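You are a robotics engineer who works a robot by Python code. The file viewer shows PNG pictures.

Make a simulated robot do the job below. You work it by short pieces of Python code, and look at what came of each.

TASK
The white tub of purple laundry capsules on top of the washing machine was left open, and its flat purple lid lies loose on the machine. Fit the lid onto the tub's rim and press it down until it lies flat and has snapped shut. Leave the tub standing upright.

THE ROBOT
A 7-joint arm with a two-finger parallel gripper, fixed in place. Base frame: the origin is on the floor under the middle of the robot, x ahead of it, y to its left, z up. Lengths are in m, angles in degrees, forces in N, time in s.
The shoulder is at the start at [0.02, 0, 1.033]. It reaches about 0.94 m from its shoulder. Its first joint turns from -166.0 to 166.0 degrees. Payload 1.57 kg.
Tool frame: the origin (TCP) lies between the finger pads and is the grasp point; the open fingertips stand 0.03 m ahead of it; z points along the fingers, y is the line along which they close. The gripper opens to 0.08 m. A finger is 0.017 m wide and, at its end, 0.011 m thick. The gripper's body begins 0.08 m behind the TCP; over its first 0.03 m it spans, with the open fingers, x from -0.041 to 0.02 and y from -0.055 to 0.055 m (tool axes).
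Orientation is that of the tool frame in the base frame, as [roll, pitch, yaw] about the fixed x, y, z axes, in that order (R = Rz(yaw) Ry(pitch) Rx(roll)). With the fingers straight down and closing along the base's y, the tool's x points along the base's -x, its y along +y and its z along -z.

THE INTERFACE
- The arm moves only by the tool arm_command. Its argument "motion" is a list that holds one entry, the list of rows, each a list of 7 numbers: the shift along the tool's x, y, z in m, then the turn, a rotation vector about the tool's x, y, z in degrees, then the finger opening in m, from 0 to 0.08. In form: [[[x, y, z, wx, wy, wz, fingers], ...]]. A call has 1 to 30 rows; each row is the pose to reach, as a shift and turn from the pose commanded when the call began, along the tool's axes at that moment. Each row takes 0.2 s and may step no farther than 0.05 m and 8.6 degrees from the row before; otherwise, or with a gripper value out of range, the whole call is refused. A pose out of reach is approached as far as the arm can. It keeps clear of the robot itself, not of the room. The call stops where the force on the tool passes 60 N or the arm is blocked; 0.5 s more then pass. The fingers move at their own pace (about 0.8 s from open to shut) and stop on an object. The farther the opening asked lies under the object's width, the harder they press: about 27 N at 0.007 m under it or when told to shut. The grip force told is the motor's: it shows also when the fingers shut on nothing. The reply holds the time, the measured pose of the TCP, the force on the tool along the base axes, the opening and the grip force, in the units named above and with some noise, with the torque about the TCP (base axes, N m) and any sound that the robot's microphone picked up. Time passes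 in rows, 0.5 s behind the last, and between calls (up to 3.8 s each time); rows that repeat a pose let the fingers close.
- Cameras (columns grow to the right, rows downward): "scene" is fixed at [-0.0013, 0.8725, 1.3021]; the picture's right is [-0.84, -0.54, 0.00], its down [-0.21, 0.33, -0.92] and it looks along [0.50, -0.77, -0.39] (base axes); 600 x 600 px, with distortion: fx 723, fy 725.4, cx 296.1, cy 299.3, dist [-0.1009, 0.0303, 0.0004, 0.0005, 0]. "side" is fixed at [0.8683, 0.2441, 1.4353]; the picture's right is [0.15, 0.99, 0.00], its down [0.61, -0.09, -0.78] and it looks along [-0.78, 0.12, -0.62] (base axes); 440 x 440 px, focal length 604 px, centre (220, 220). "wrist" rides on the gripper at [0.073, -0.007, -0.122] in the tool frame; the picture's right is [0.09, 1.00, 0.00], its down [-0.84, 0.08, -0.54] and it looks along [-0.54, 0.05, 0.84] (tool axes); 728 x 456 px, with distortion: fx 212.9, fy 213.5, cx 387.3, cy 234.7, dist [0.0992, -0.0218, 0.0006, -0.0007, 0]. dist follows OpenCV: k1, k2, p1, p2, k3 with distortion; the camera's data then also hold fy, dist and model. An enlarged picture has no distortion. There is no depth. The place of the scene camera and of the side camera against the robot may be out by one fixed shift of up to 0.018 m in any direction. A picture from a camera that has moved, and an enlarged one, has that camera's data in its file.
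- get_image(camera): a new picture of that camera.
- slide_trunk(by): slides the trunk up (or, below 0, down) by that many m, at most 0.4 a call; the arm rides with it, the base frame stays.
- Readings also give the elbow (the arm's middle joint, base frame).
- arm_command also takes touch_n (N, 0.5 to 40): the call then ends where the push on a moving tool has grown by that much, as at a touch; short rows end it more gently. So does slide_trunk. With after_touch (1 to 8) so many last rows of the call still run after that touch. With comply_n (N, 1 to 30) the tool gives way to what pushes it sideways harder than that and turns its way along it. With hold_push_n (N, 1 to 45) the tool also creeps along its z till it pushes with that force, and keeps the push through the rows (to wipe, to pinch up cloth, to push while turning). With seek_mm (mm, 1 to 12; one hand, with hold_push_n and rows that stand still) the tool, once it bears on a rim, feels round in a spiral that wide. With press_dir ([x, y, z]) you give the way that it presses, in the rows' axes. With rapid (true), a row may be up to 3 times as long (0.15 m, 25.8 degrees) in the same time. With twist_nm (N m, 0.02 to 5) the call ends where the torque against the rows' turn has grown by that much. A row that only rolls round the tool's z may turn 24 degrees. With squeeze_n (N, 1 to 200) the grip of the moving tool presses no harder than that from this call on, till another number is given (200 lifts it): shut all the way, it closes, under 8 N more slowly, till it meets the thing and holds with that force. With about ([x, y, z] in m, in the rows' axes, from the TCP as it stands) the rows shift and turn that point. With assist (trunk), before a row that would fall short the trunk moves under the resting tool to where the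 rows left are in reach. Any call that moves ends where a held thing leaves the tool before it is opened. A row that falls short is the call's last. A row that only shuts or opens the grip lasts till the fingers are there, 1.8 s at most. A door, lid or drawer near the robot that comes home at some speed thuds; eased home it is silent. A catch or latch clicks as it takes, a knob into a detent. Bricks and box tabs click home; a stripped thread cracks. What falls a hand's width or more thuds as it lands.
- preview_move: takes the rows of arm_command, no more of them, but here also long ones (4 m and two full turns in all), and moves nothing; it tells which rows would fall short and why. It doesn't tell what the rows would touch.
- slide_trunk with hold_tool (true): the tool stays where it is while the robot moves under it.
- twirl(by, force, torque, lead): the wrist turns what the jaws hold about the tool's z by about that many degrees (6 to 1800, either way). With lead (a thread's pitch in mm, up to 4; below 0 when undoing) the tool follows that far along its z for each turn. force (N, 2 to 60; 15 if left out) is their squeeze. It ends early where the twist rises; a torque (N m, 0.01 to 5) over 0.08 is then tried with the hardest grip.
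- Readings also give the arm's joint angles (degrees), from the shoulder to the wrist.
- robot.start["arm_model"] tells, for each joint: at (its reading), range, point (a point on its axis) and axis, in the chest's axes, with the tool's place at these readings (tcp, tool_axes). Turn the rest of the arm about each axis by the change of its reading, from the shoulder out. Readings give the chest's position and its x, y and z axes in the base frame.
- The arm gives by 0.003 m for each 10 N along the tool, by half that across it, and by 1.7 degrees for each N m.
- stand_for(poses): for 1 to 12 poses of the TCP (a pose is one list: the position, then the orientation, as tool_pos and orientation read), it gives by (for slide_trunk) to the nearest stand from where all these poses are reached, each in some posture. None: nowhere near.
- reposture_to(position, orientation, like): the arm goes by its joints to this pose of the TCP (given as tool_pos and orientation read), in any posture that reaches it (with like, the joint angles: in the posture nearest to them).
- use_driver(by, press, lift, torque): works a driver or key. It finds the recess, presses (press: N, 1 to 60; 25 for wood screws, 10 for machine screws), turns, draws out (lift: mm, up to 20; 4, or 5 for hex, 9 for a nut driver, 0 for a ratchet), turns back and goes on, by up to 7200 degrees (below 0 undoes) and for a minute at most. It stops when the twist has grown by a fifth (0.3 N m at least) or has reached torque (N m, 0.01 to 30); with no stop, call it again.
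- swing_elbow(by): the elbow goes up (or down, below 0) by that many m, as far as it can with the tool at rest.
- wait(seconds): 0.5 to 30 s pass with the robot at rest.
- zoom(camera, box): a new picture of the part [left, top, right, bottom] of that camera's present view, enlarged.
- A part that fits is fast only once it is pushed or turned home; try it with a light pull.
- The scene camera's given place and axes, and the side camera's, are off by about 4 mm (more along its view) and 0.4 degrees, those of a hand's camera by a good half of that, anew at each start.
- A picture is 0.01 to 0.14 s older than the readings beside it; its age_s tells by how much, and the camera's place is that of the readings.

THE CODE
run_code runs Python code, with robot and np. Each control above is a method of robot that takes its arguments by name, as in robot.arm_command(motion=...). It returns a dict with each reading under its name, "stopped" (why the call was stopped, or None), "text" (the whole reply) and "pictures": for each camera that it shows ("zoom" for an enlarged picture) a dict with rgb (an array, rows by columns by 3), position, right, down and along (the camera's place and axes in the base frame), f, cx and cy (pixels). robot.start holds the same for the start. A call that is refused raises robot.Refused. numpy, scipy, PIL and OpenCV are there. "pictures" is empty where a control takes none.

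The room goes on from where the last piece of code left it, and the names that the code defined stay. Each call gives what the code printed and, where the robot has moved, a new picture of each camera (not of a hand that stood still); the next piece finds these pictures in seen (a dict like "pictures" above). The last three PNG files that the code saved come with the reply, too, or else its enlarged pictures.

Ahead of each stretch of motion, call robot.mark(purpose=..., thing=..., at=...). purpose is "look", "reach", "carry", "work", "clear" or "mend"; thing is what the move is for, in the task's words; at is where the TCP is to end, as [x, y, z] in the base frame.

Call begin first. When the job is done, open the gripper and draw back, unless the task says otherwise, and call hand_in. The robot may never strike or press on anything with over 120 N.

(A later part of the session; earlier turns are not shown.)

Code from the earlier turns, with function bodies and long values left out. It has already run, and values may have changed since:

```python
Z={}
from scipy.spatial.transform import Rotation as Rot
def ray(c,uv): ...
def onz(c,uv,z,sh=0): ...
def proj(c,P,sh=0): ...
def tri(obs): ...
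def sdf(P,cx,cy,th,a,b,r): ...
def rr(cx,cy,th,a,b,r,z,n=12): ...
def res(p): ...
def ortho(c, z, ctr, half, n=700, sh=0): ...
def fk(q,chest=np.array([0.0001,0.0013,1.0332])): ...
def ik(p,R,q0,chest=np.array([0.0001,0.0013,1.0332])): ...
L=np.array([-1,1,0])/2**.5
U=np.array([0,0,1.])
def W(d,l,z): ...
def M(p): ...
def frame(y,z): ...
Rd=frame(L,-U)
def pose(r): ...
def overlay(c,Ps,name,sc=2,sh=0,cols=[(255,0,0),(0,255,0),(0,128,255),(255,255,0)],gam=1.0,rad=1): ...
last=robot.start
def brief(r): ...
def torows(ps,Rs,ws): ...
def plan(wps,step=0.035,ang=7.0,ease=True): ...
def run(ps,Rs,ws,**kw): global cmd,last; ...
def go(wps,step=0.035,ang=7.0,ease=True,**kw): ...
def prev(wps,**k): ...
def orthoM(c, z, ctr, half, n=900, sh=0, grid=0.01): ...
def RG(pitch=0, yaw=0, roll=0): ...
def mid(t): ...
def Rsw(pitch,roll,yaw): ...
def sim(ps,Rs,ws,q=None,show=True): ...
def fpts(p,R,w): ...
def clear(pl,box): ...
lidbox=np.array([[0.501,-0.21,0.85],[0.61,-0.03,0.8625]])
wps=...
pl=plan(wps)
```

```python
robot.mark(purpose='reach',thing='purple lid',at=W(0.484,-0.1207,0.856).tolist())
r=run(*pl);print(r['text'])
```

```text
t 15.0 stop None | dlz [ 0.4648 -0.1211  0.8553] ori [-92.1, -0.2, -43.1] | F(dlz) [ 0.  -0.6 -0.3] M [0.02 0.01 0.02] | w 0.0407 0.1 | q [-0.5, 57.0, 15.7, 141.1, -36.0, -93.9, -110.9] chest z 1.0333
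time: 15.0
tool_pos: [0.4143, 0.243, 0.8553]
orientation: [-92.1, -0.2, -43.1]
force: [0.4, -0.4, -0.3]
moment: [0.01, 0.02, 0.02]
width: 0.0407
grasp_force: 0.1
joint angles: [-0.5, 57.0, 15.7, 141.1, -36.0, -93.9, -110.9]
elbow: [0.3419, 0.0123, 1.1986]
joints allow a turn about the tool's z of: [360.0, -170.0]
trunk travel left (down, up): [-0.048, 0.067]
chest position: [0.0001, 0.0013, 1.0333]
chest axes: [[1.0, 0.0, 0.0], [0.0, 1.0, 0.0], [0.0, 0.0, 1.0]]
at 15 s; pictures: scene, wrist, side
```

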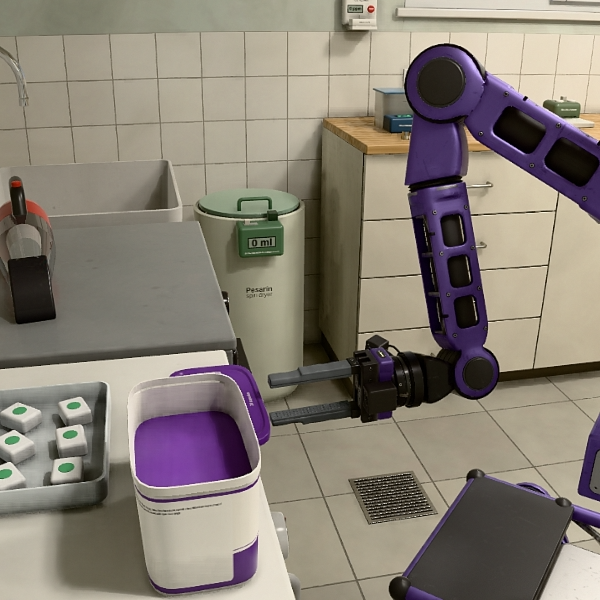

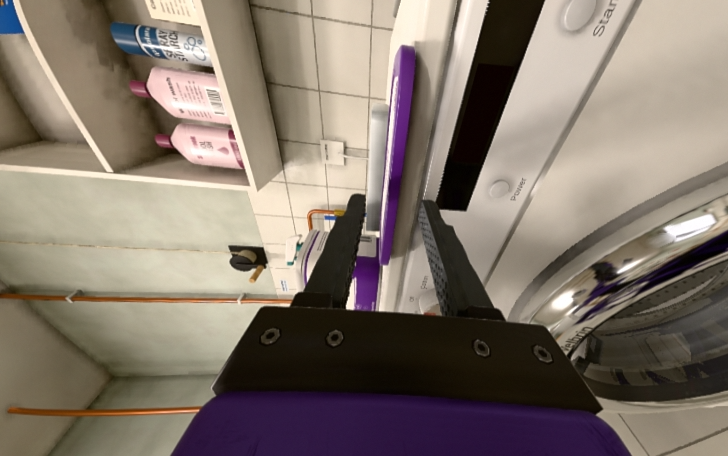

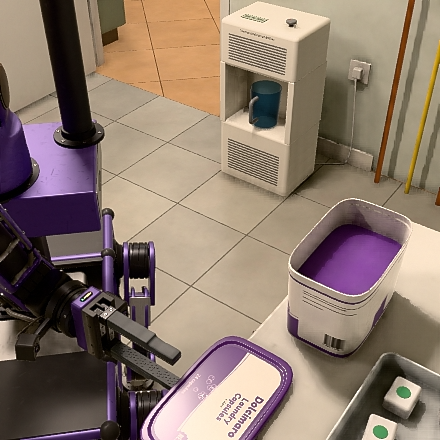

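```python
S5=dict(seen);P5=pose(last)
Z['w5']=robot.zoom(camera='wrist',box=[325,160,465,250])['pictures']['zoom']
Z['c5']=robot.zoom(camera='scene',box=[225,350,325,450])['pictures']['zoom']
Z['s5']=robot.zoom(camera='side',box=[125,320,225,420])['pictures']['zoom']
def tipc(P,w):return np.array([[sx*0.0085,sy*(w/2),0.03] for sx in(-1,1) for sy in (-1,1)])@P[1].T+P[0]
def rrM(d,l,yaw,a,b,r,z):
    c=W(d,l,z);return rr(c[0],c[1],np.radians(135+yaw),a,b,r,z)
lt=rrM(0.5555,-0.1197,1,0.0893,0.054,0.03,0.862);lb=rrM(0.5555,-0.1197,1,0.0893,0.054,0.03,0.850)
for k,n in (('w5','a'),('c5','b'),('s5','c')):
    overlay(Z[k],[tipc(P5,0.0407),lt,lb],n+'.png',gam=0.7,rad=2)
for nm,a,b in [('disp corner',(438,208),(541,101)),('disp corner2',(467,211),(526,58)),('power',(499,189),(418,88))]:
    p,e=tri([(S5['wrist'],a),(Z['w_lid2'],np.array(b)/2)]);print(nm,M(p),e)
```

```text
disp corner [ 0.5345 -0.1014  0.7996] [np.float64(0.001238770183201402), np.float64(0.0012387701832014691)]
disp corner2 [ 0.5344 -0.1006  0.7698] [np.float64(0.0009256486801263083), np.float64(0.0009256486801262846)]
power [ 0.5309 -0.126   0.7493] [np.float64(0.0016482435901814256), np.float64(0.0016482435901813107)]
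at 15 s; pictures: a.png, b.png, c.png
```

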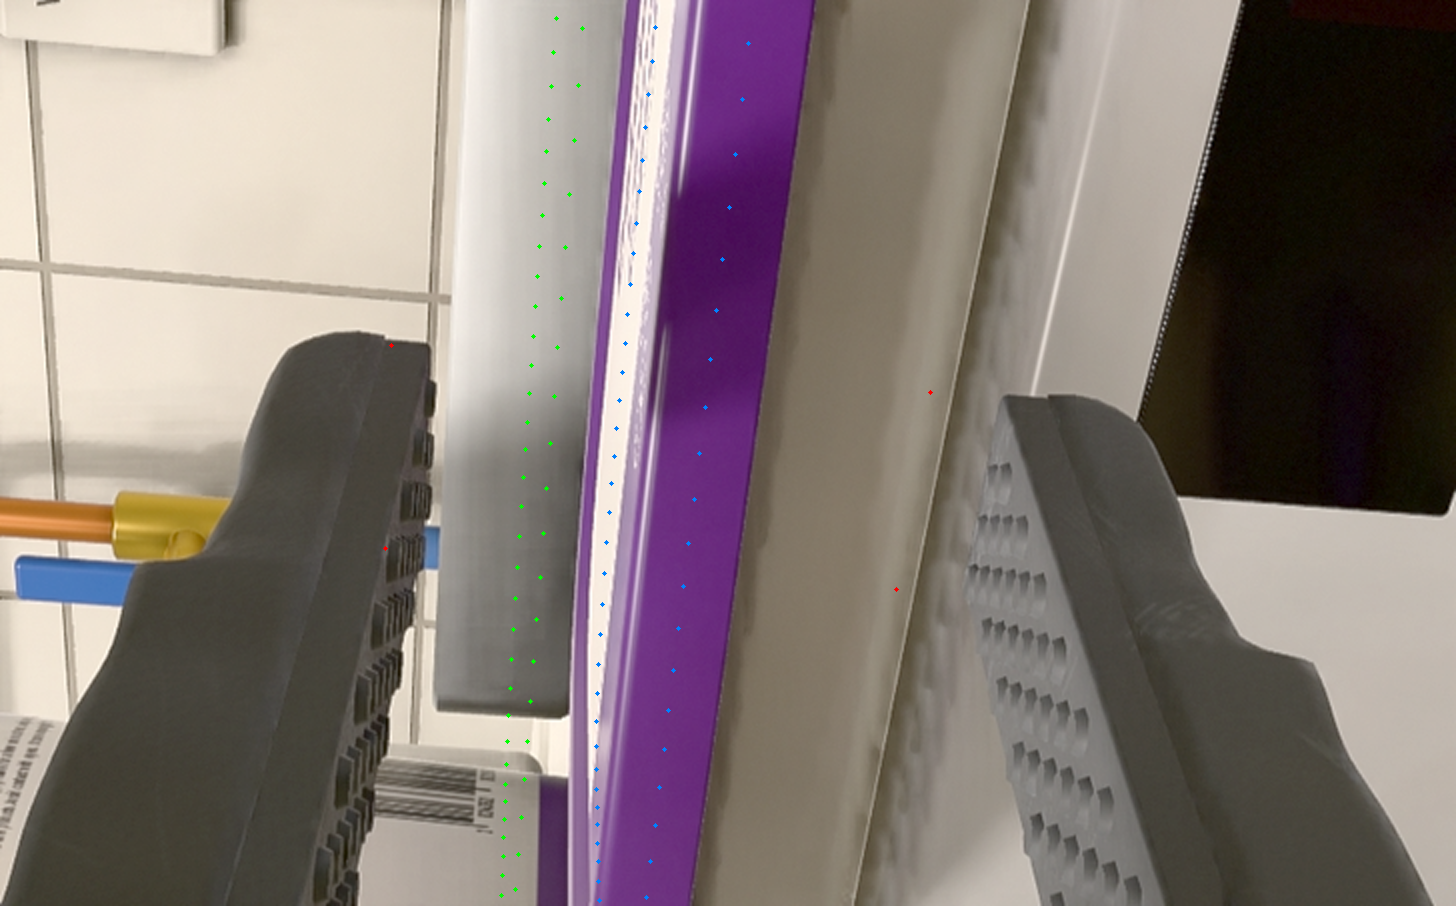

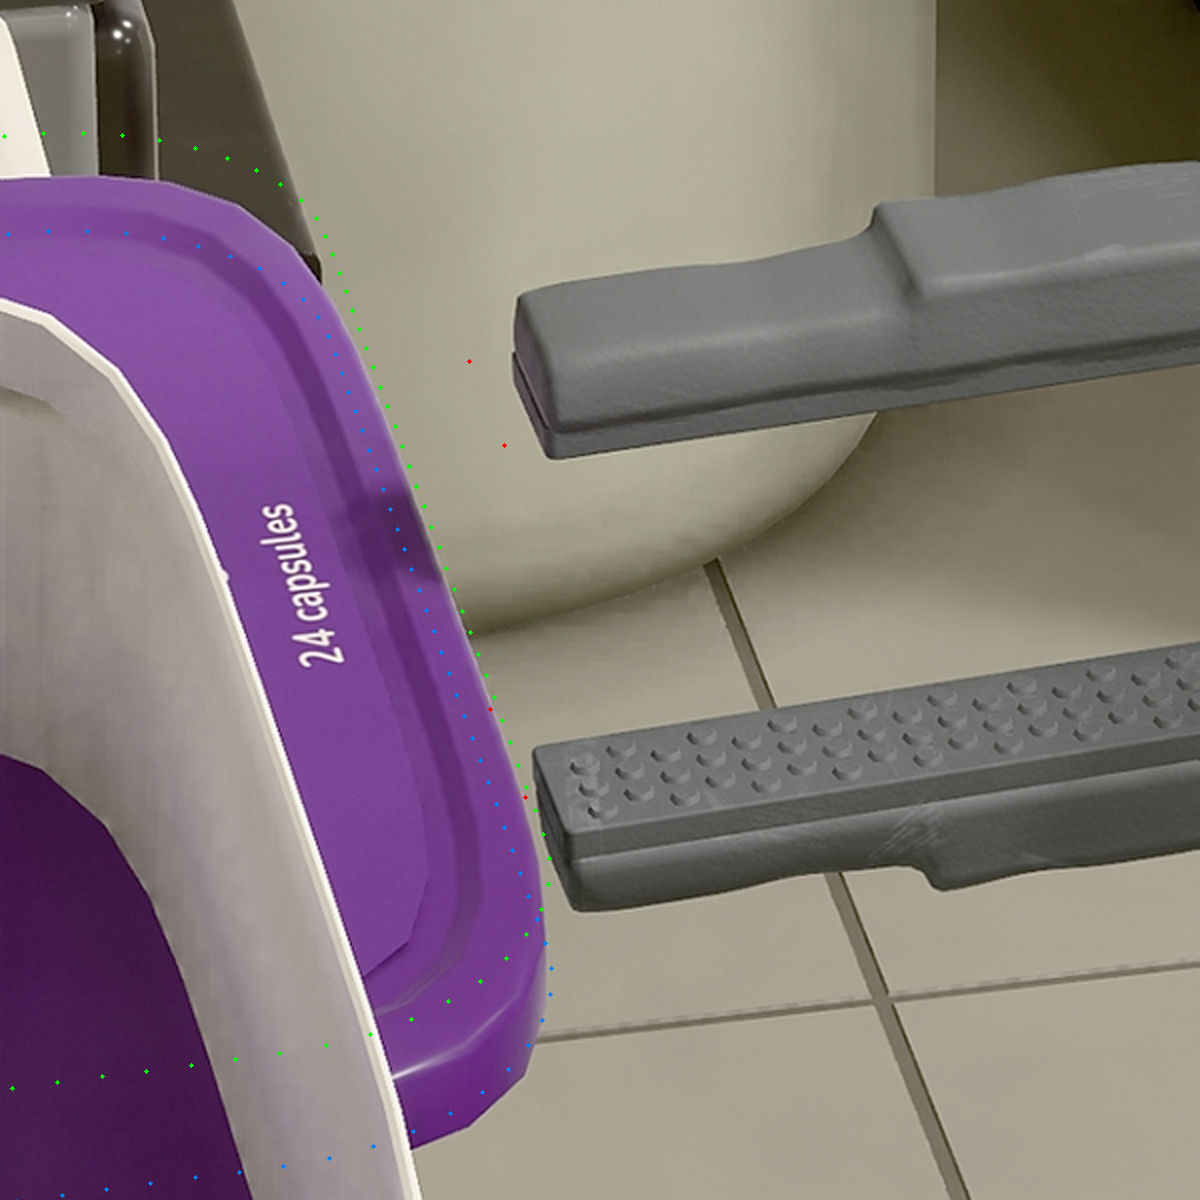

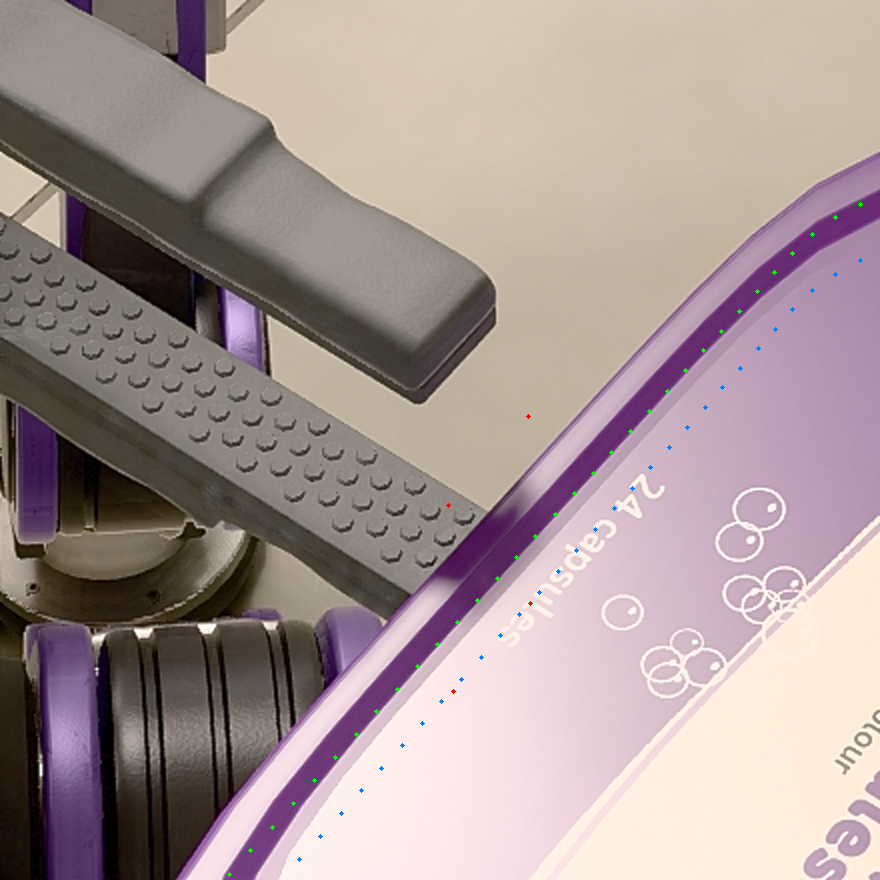

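```python
pg=W(0.4835,-0.121,0.855)
robot.mark(purpose='reach',thing='purple lid',at=pg.tolist())
ps,Rs,ws=plan([(pg,RG(0,1),0.026)],step=0.006)
r=run(np.vstack([ps,[pg]*3]),np.concatenate([Rs,[RG(0,1)]*3]),np.r_[ws,0.026,0,0],squeeze_n=20);print(r['text'])
```

```text
t 17.6 stop None | dlz [ 0.4826 -0.1208  0.8546] ori [-89.9, -0.1, -43.7] | F(dlz) [0.  0.4 3.6] M [ 0.   -0.13 -0.03] | w 0.0088 18.6 | q [-1.5, 58.8, 17.0, 137.7, -34.7, -94.3, -110.6] chest z 1.0333
time: 17.6
tool_pos: [0.4267, 0.2558, 0.8546]
orientation: [-89.9, -0.1, -43.7]
force: [-0.3, 0.3, 3.6]
mean force: [-0.32, -0.07, 1.35]
moment: [0.09, -0.09, -0.03]
width: 0.0088
grasp_force: 18.6
joint angles: [-1.5, 58.8, 17.0, 137.7, -34.7, -94.3, -110.6]
elbow: [0.3438, 0.0141, 1.1872]
joints allow a turn about the tool's z of: [360.0, -170.0]
trunk travel left (down, up): [-0.048, 0.067]
chest position: [0.0, 0.0012, 1.0333]
chest axes: [[1.0, 0.0, 0.0002], [0.0, 1.0, 0.0001], [-0.0002, -0.0001, 1.0]]
at 18 s; pictures: scene, wrist, side
```

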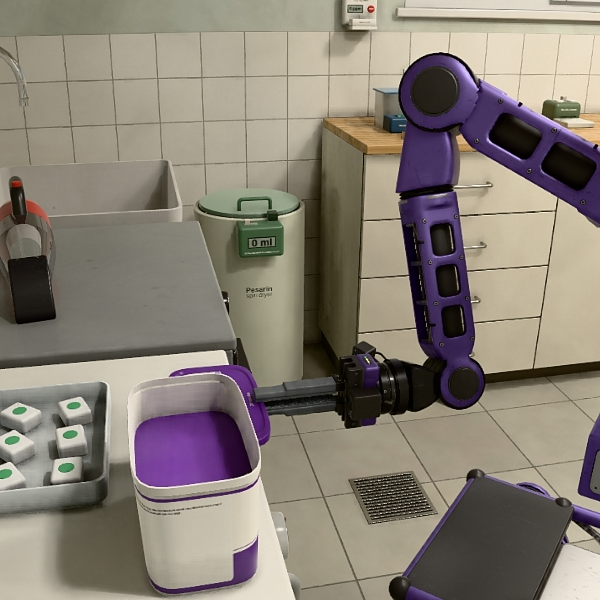

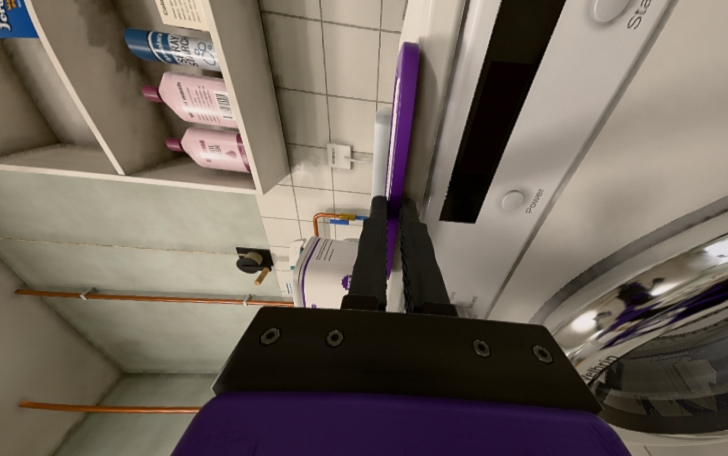

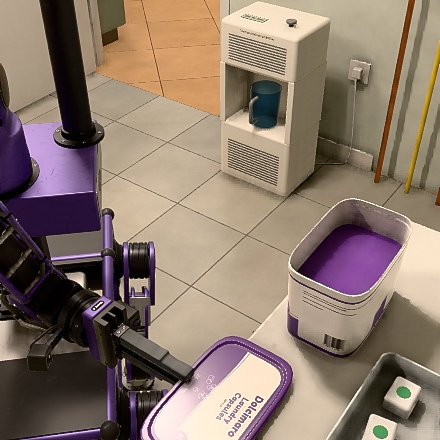

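```python
S6=dict(seen);P6=pose(last)
Z['w6']=robot.zoom(camera='wrist',box=[325,160,465,250])['pictures']['zoom']
Z['w6b']=robot.zoom(camera='wrist',box=[330,25,480,125])['pictures']['zoom']
Z['c6']=robot.zoom(camera='scene',box=[200,350,300,450])['pictures']['zoom']
Z['s6']=robot.zoom(camera='side',box=[135,280,295,440])['pictures']['zoom']
for k,n in (('w6','a'),('c6','b'),('s6','c')):
    overlay(Z[k],[tipc(P6,0.0088)],n+'.png',gam=0.7,rad=2)
wps=[(W(0.488,-0.121,0.885),RG(0,1),0),
     (W(0.52,-0.112,0.995),RG(1,1),0),
     (W(0.53,-0.04,1.028),RG(4,1.5),0),
     (W(0.53,0.09,1.02),RG(5,1.5),0)]
pl=plan(wps,step=0.028);print(len(pl[0]));sim(*pl);prev(wps)
```

```text
17
[  -1.   56.   18.  139.  -34.  -93. -110.] [ 0.485 -0.121  0.867] [ 0.515 -0.121  0.878  0.515 -0.121  0.856]
[  -1.   53.   19.  140.  -33.  -92. -109.] [ 0.488 -0.121  0.882] [ 0.518 -0.121  0.893  0.518 -0.121  0.871]
[  -0.   50.   20.  141.  -31.  -89. -107.] [ 0.491 -0.121  0.901] [ 0.521 -0.12   0.912  0.521 -0.12   0.89 ]
[  -0.   45.   21.  142.  -29.  -86. -105.] [ 0.496 -0.121  0.923] [ 0.527 -0.12   0.934  0.526 -0.12   0.912]
[   0.   40.   23.  142.  -27.  -83. -103.] [ 0.503 -0.12   0.948] [ 0.533 -0.12   0.958  0.533 -0.12   0.936]
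[   0.   35.   25.  142.  -25.  -79. -100.] [ 0.511 -0.118  0.971] [ 0.541 -0.118  0.982  0.54  -0.118  0.96 ]
[  0.  31.  26. 142. -23. -75. -98.] [ 0.518 -0.114  0.991] [ 0.548 -0.113  1.002  0.548 -0.113  0.98 ]
[ -1.  28.  28. 142. -20. -72. -97.] [ 0.524 -0.102  1.006] [ 0.555 -0.101  1.016  0.554 -0.101  0.994]
[ -3.  24.  30. 143. -15. -69. -97.] [ 0.528 -0.077  1.02 ] [ 0.558 -0.076  1.029  0.557 -0.076  1.007]
[ -6.  22.  33. 143.  -9. -66. -99.] [ 0.529 -0.048  1.027] [ 0.56  -0.048  1.036  0.559 -0.048  1.015]
[ -10.   22.   34.  143.   -4.  -66. -101.] [ 0.531 -0.024  1.028] [ 0.562 -0.023  1.037  0.56  -0.023  1.015]
[ -13.   22.   36.  143.    1.  -67. -103.] [ 0.532 -0.001  1.028] [ 0.563 -0.     1.036  0.561 -0.     1.015]
[ -16.   22.   37.  143.    6.  -68. -105.] [0.532 0.022 1.027] [0.563 0.022 1.036 0.562 0.022 1.014]
[ -19.   23.   39.  142.   10.  -69. -107.] [0.532 0.042 1.026] [0.563 0.043 1.034 0.561 0.043 1.012]
[ -22.   24.   40.  142.   14.  -70. -109.] [0.532 0.061 1.024] [0.562 0.062 1.033 0.561 0.062 1.011]
[ -24.   25.   40.  141.   17.  -71. -111.] [0.531 0.077 1.022] [0.562 0.078 1.03  0.56  0.078 1.009]
[ -26.   26.   41.  141.   19.  -72. -112.] [0.53 0.09 1.02] [0.561 0.091 1.028 0.559 0.091 1.006]
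every row is in reach
at 18 s; pictures: scene, wrist, side, a.png, b.png, c.png
```

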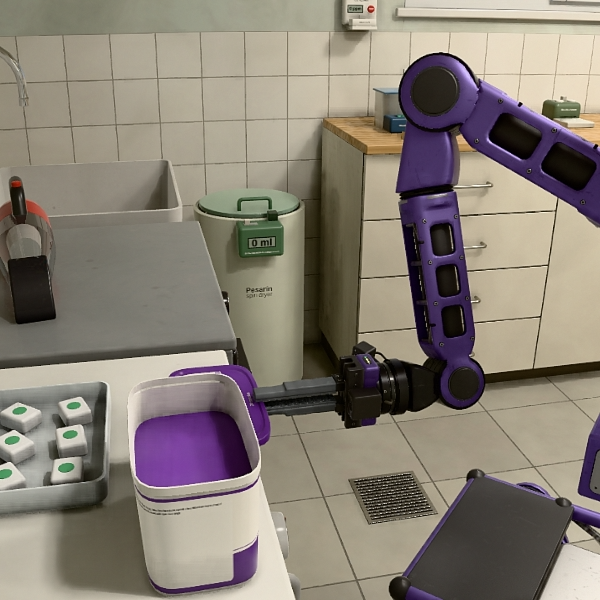

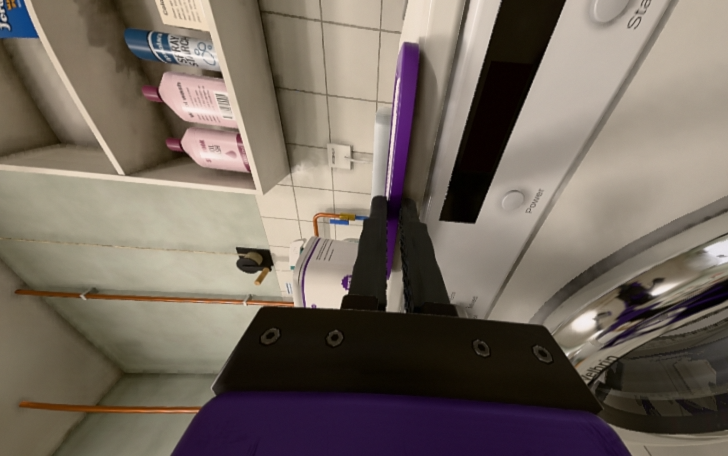

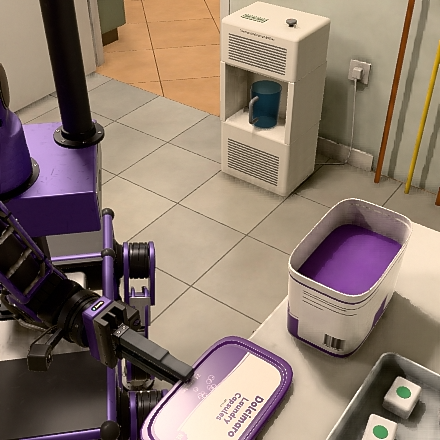

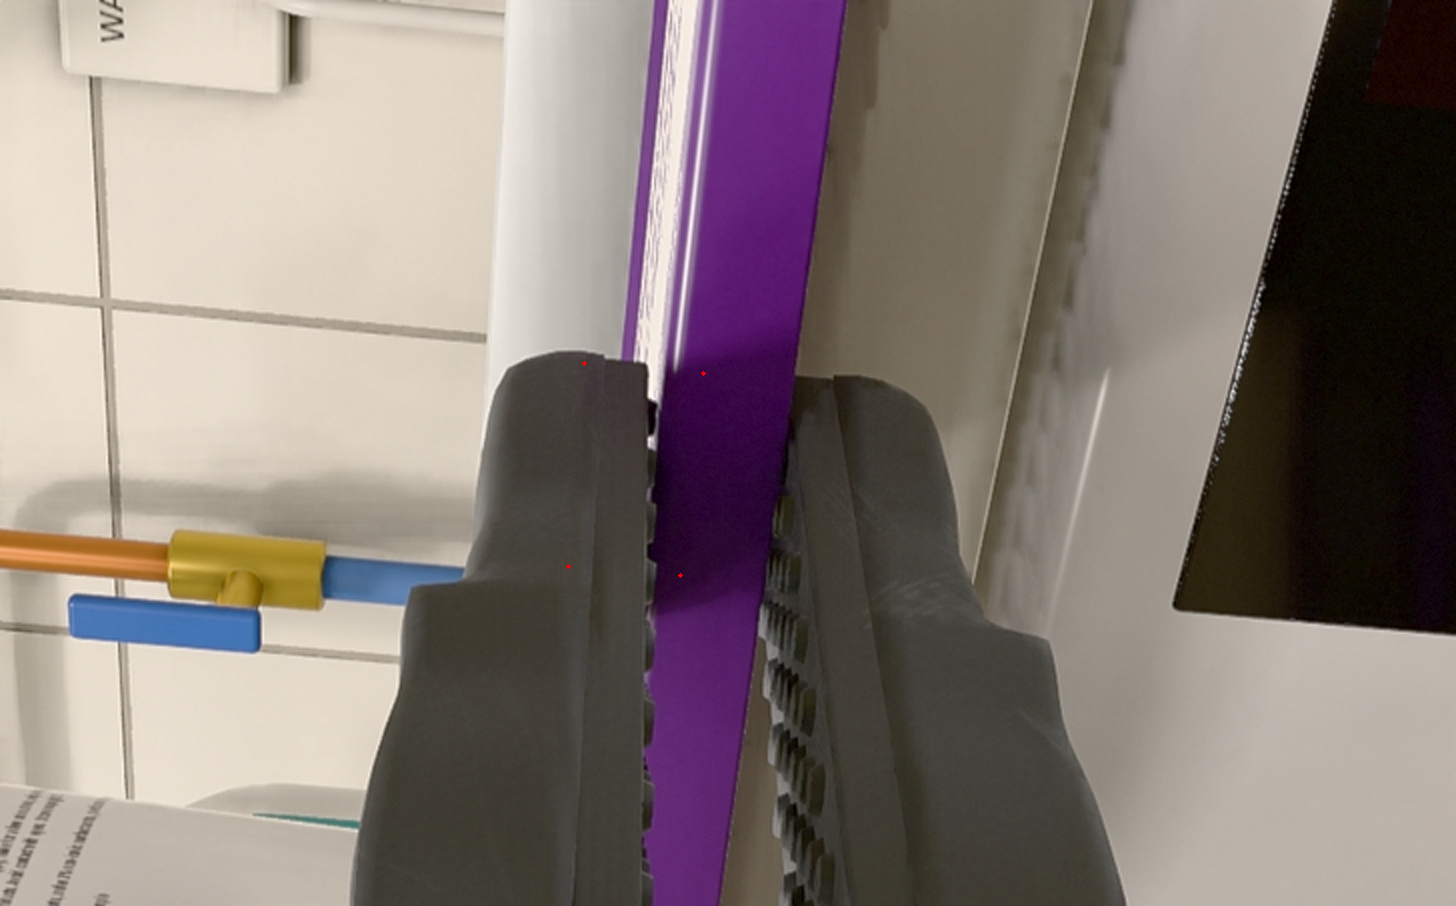

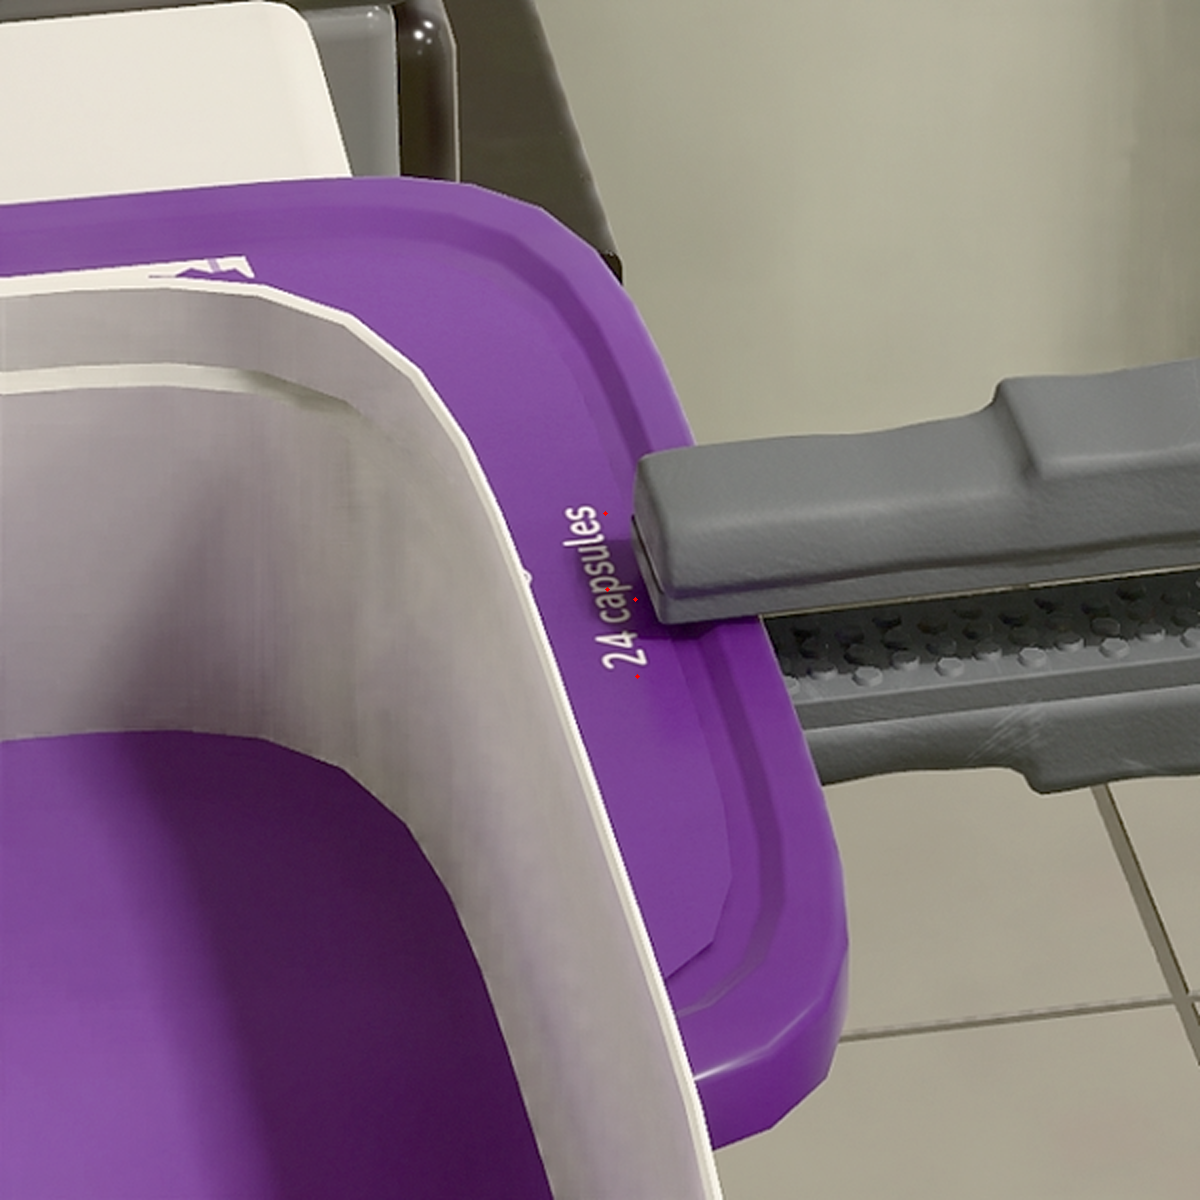

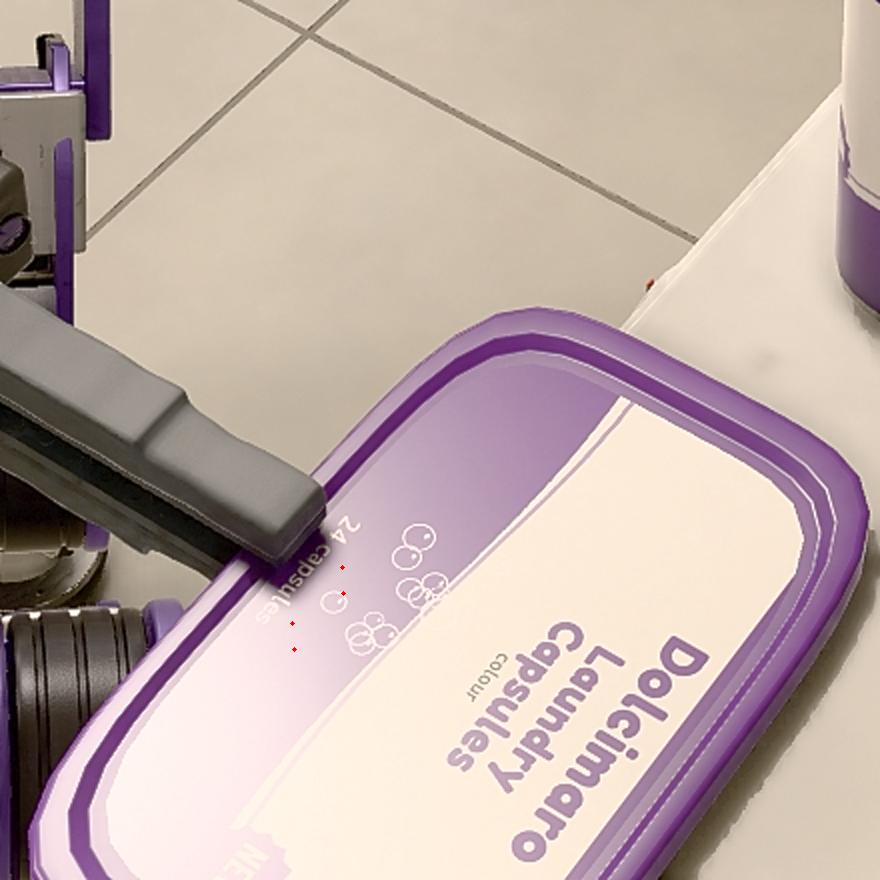

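```python
Z['c_tub6']=robot.zoom(camera='scene',box=[115,358,275,518])['pictures']['zoom']
Z['s_tub6']=robot.zoom(camera='side',box=[280,180,420,320])['pictures']['zoom']
wps=[(W(0.488,-0.121,0.885),RG(0,1),0),
     (W(0.52,-0.112,0.997),RG(0,1),0),
     (W(0.53,-0.04,1.03),RG(2,1.5),0),
     (W(0.53,0.089,1.02),RG(3,1.5),0)]
robot.mark(purpose='carry',thing='purple lid',at=W(0.53,0.089,0.993).tolist())
r=go(wps,step=0.026)
```

```text
t 21.7 stop None | dlz [0.5301 0.09   1.0164] ori [-93.3, -0.3, -43.4] | F(dlz) [-0.1  0.1 -0.7] M [-0.    0.04  0.01] | w 0.0086 19.5 | q [-26.6, 27.8, 40.2, 140.7, 17.5, -75.1, -112.2] chest z 1.033
at 22 s; pictures: scene, wrist, side, 052_zoom.png, 053_zoom.png
```

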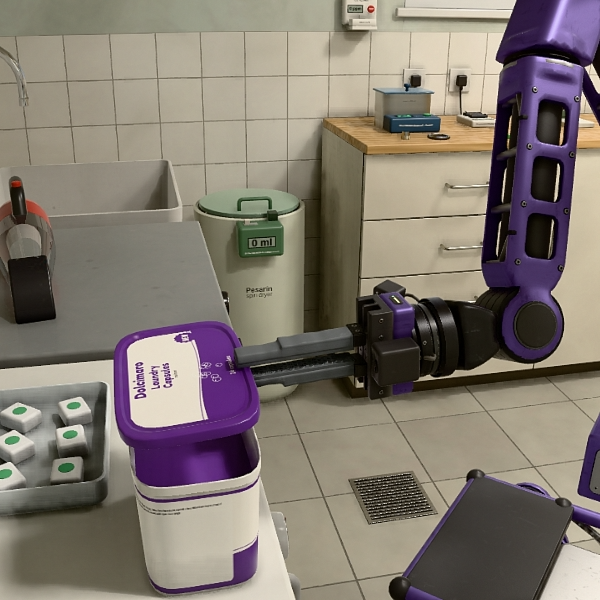

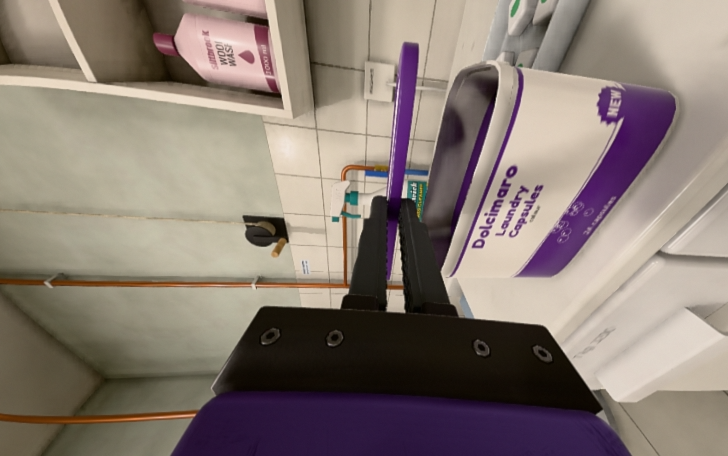

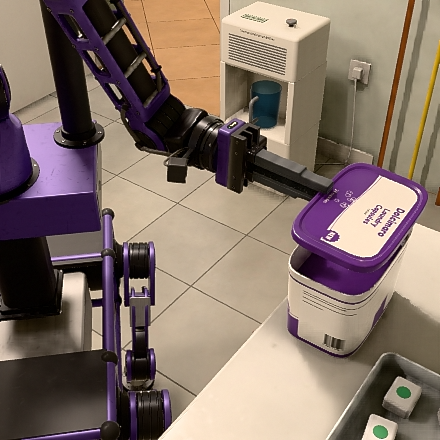

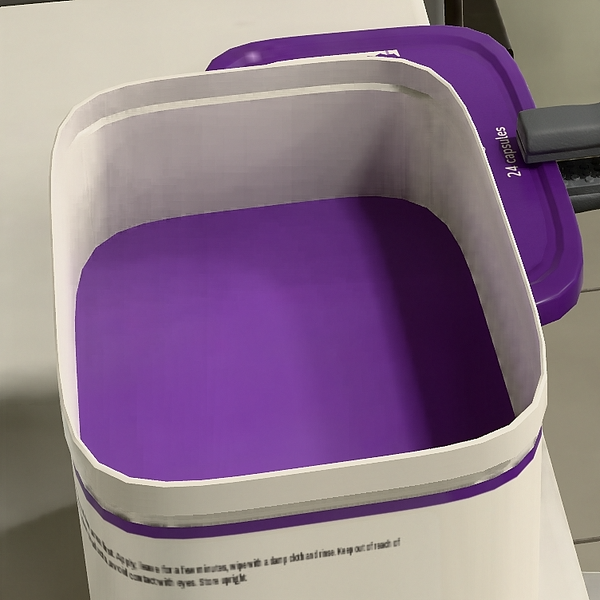

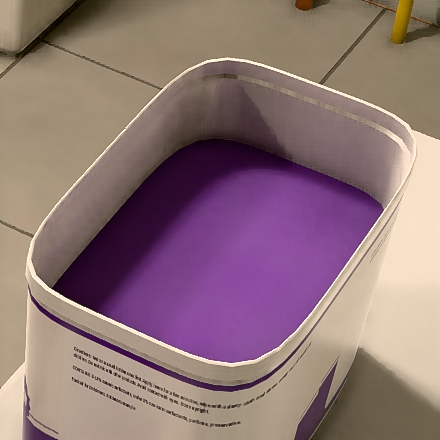

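```python
S7=dict(seen);P7=pose(last)
rz=robot.zoom(camera='scene',box=[95,310,295,510]);Z['c7']=rz['pictures']['zoom'];print(rz.keys())
Z['s7']=robot.zoom(camera='side',box=[280,152,435,307])['pictures']['zoom']
Z['w7']=robot.zoom(camera='wrist',box=[360,30,560,300])['pictures']['zoom']
for i in range(6):
    c=robot.get_image(camera='wrist')['pictures']['wrist'];print(c['position'],c['along'],c['right'])
print(S7['wrist']['position'],Z['w7']['position'],P7[0]+P7[1]@[0.073,-0.007,-0.122])
for k,n in (('c7','a'),('s7','b'),('w7','c')):
    overlay(Z[k],[tipc(P7,0.0088)],n+'.png',gam=0.8,rad=2)
```

```text
dict_keys(['stopped', 'text', '2.95 times; it has an f, cx and cy of its own', 'pictures'])
[0.2794 0.3022 1.03  ] [ 0.1796  0.9786 -0.1004] [ 0.0314 -0.1077 -0.9937]
[0.2794 0.3022 1.03  ] [ 0.1796  0.9786 -0.1004] [ 0.0314 -0.1077 -0.9937]
[0.2794 0.3022 1.03  ] [ 0.1796  0.9786 -0.1004] [ 0.0314 -0.1077 -0.9937]
[0.2794 0.3022 1.03  ] [ 0.1796  0.9786 -0.1004] [ 0.0314 -0.1077 -0.9937]
[0.2794 0.3022 1.03  ] [ 0.1796  0.9786 -0.1004] [ 0.0314 -0.1077 -0.9937]
[0.2794 0.3022 1.03  ] [ 0.1796  0.9786 -0.1004] [ 0.0314 -0.1077 -0.9937]
[0.2794 0.3022 1.03  ] [0.2794 0.3022 1.03  ] [0.2808 0.3002 1.0308]
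at 22 s; pictures: a.png, b.png, c.png
```

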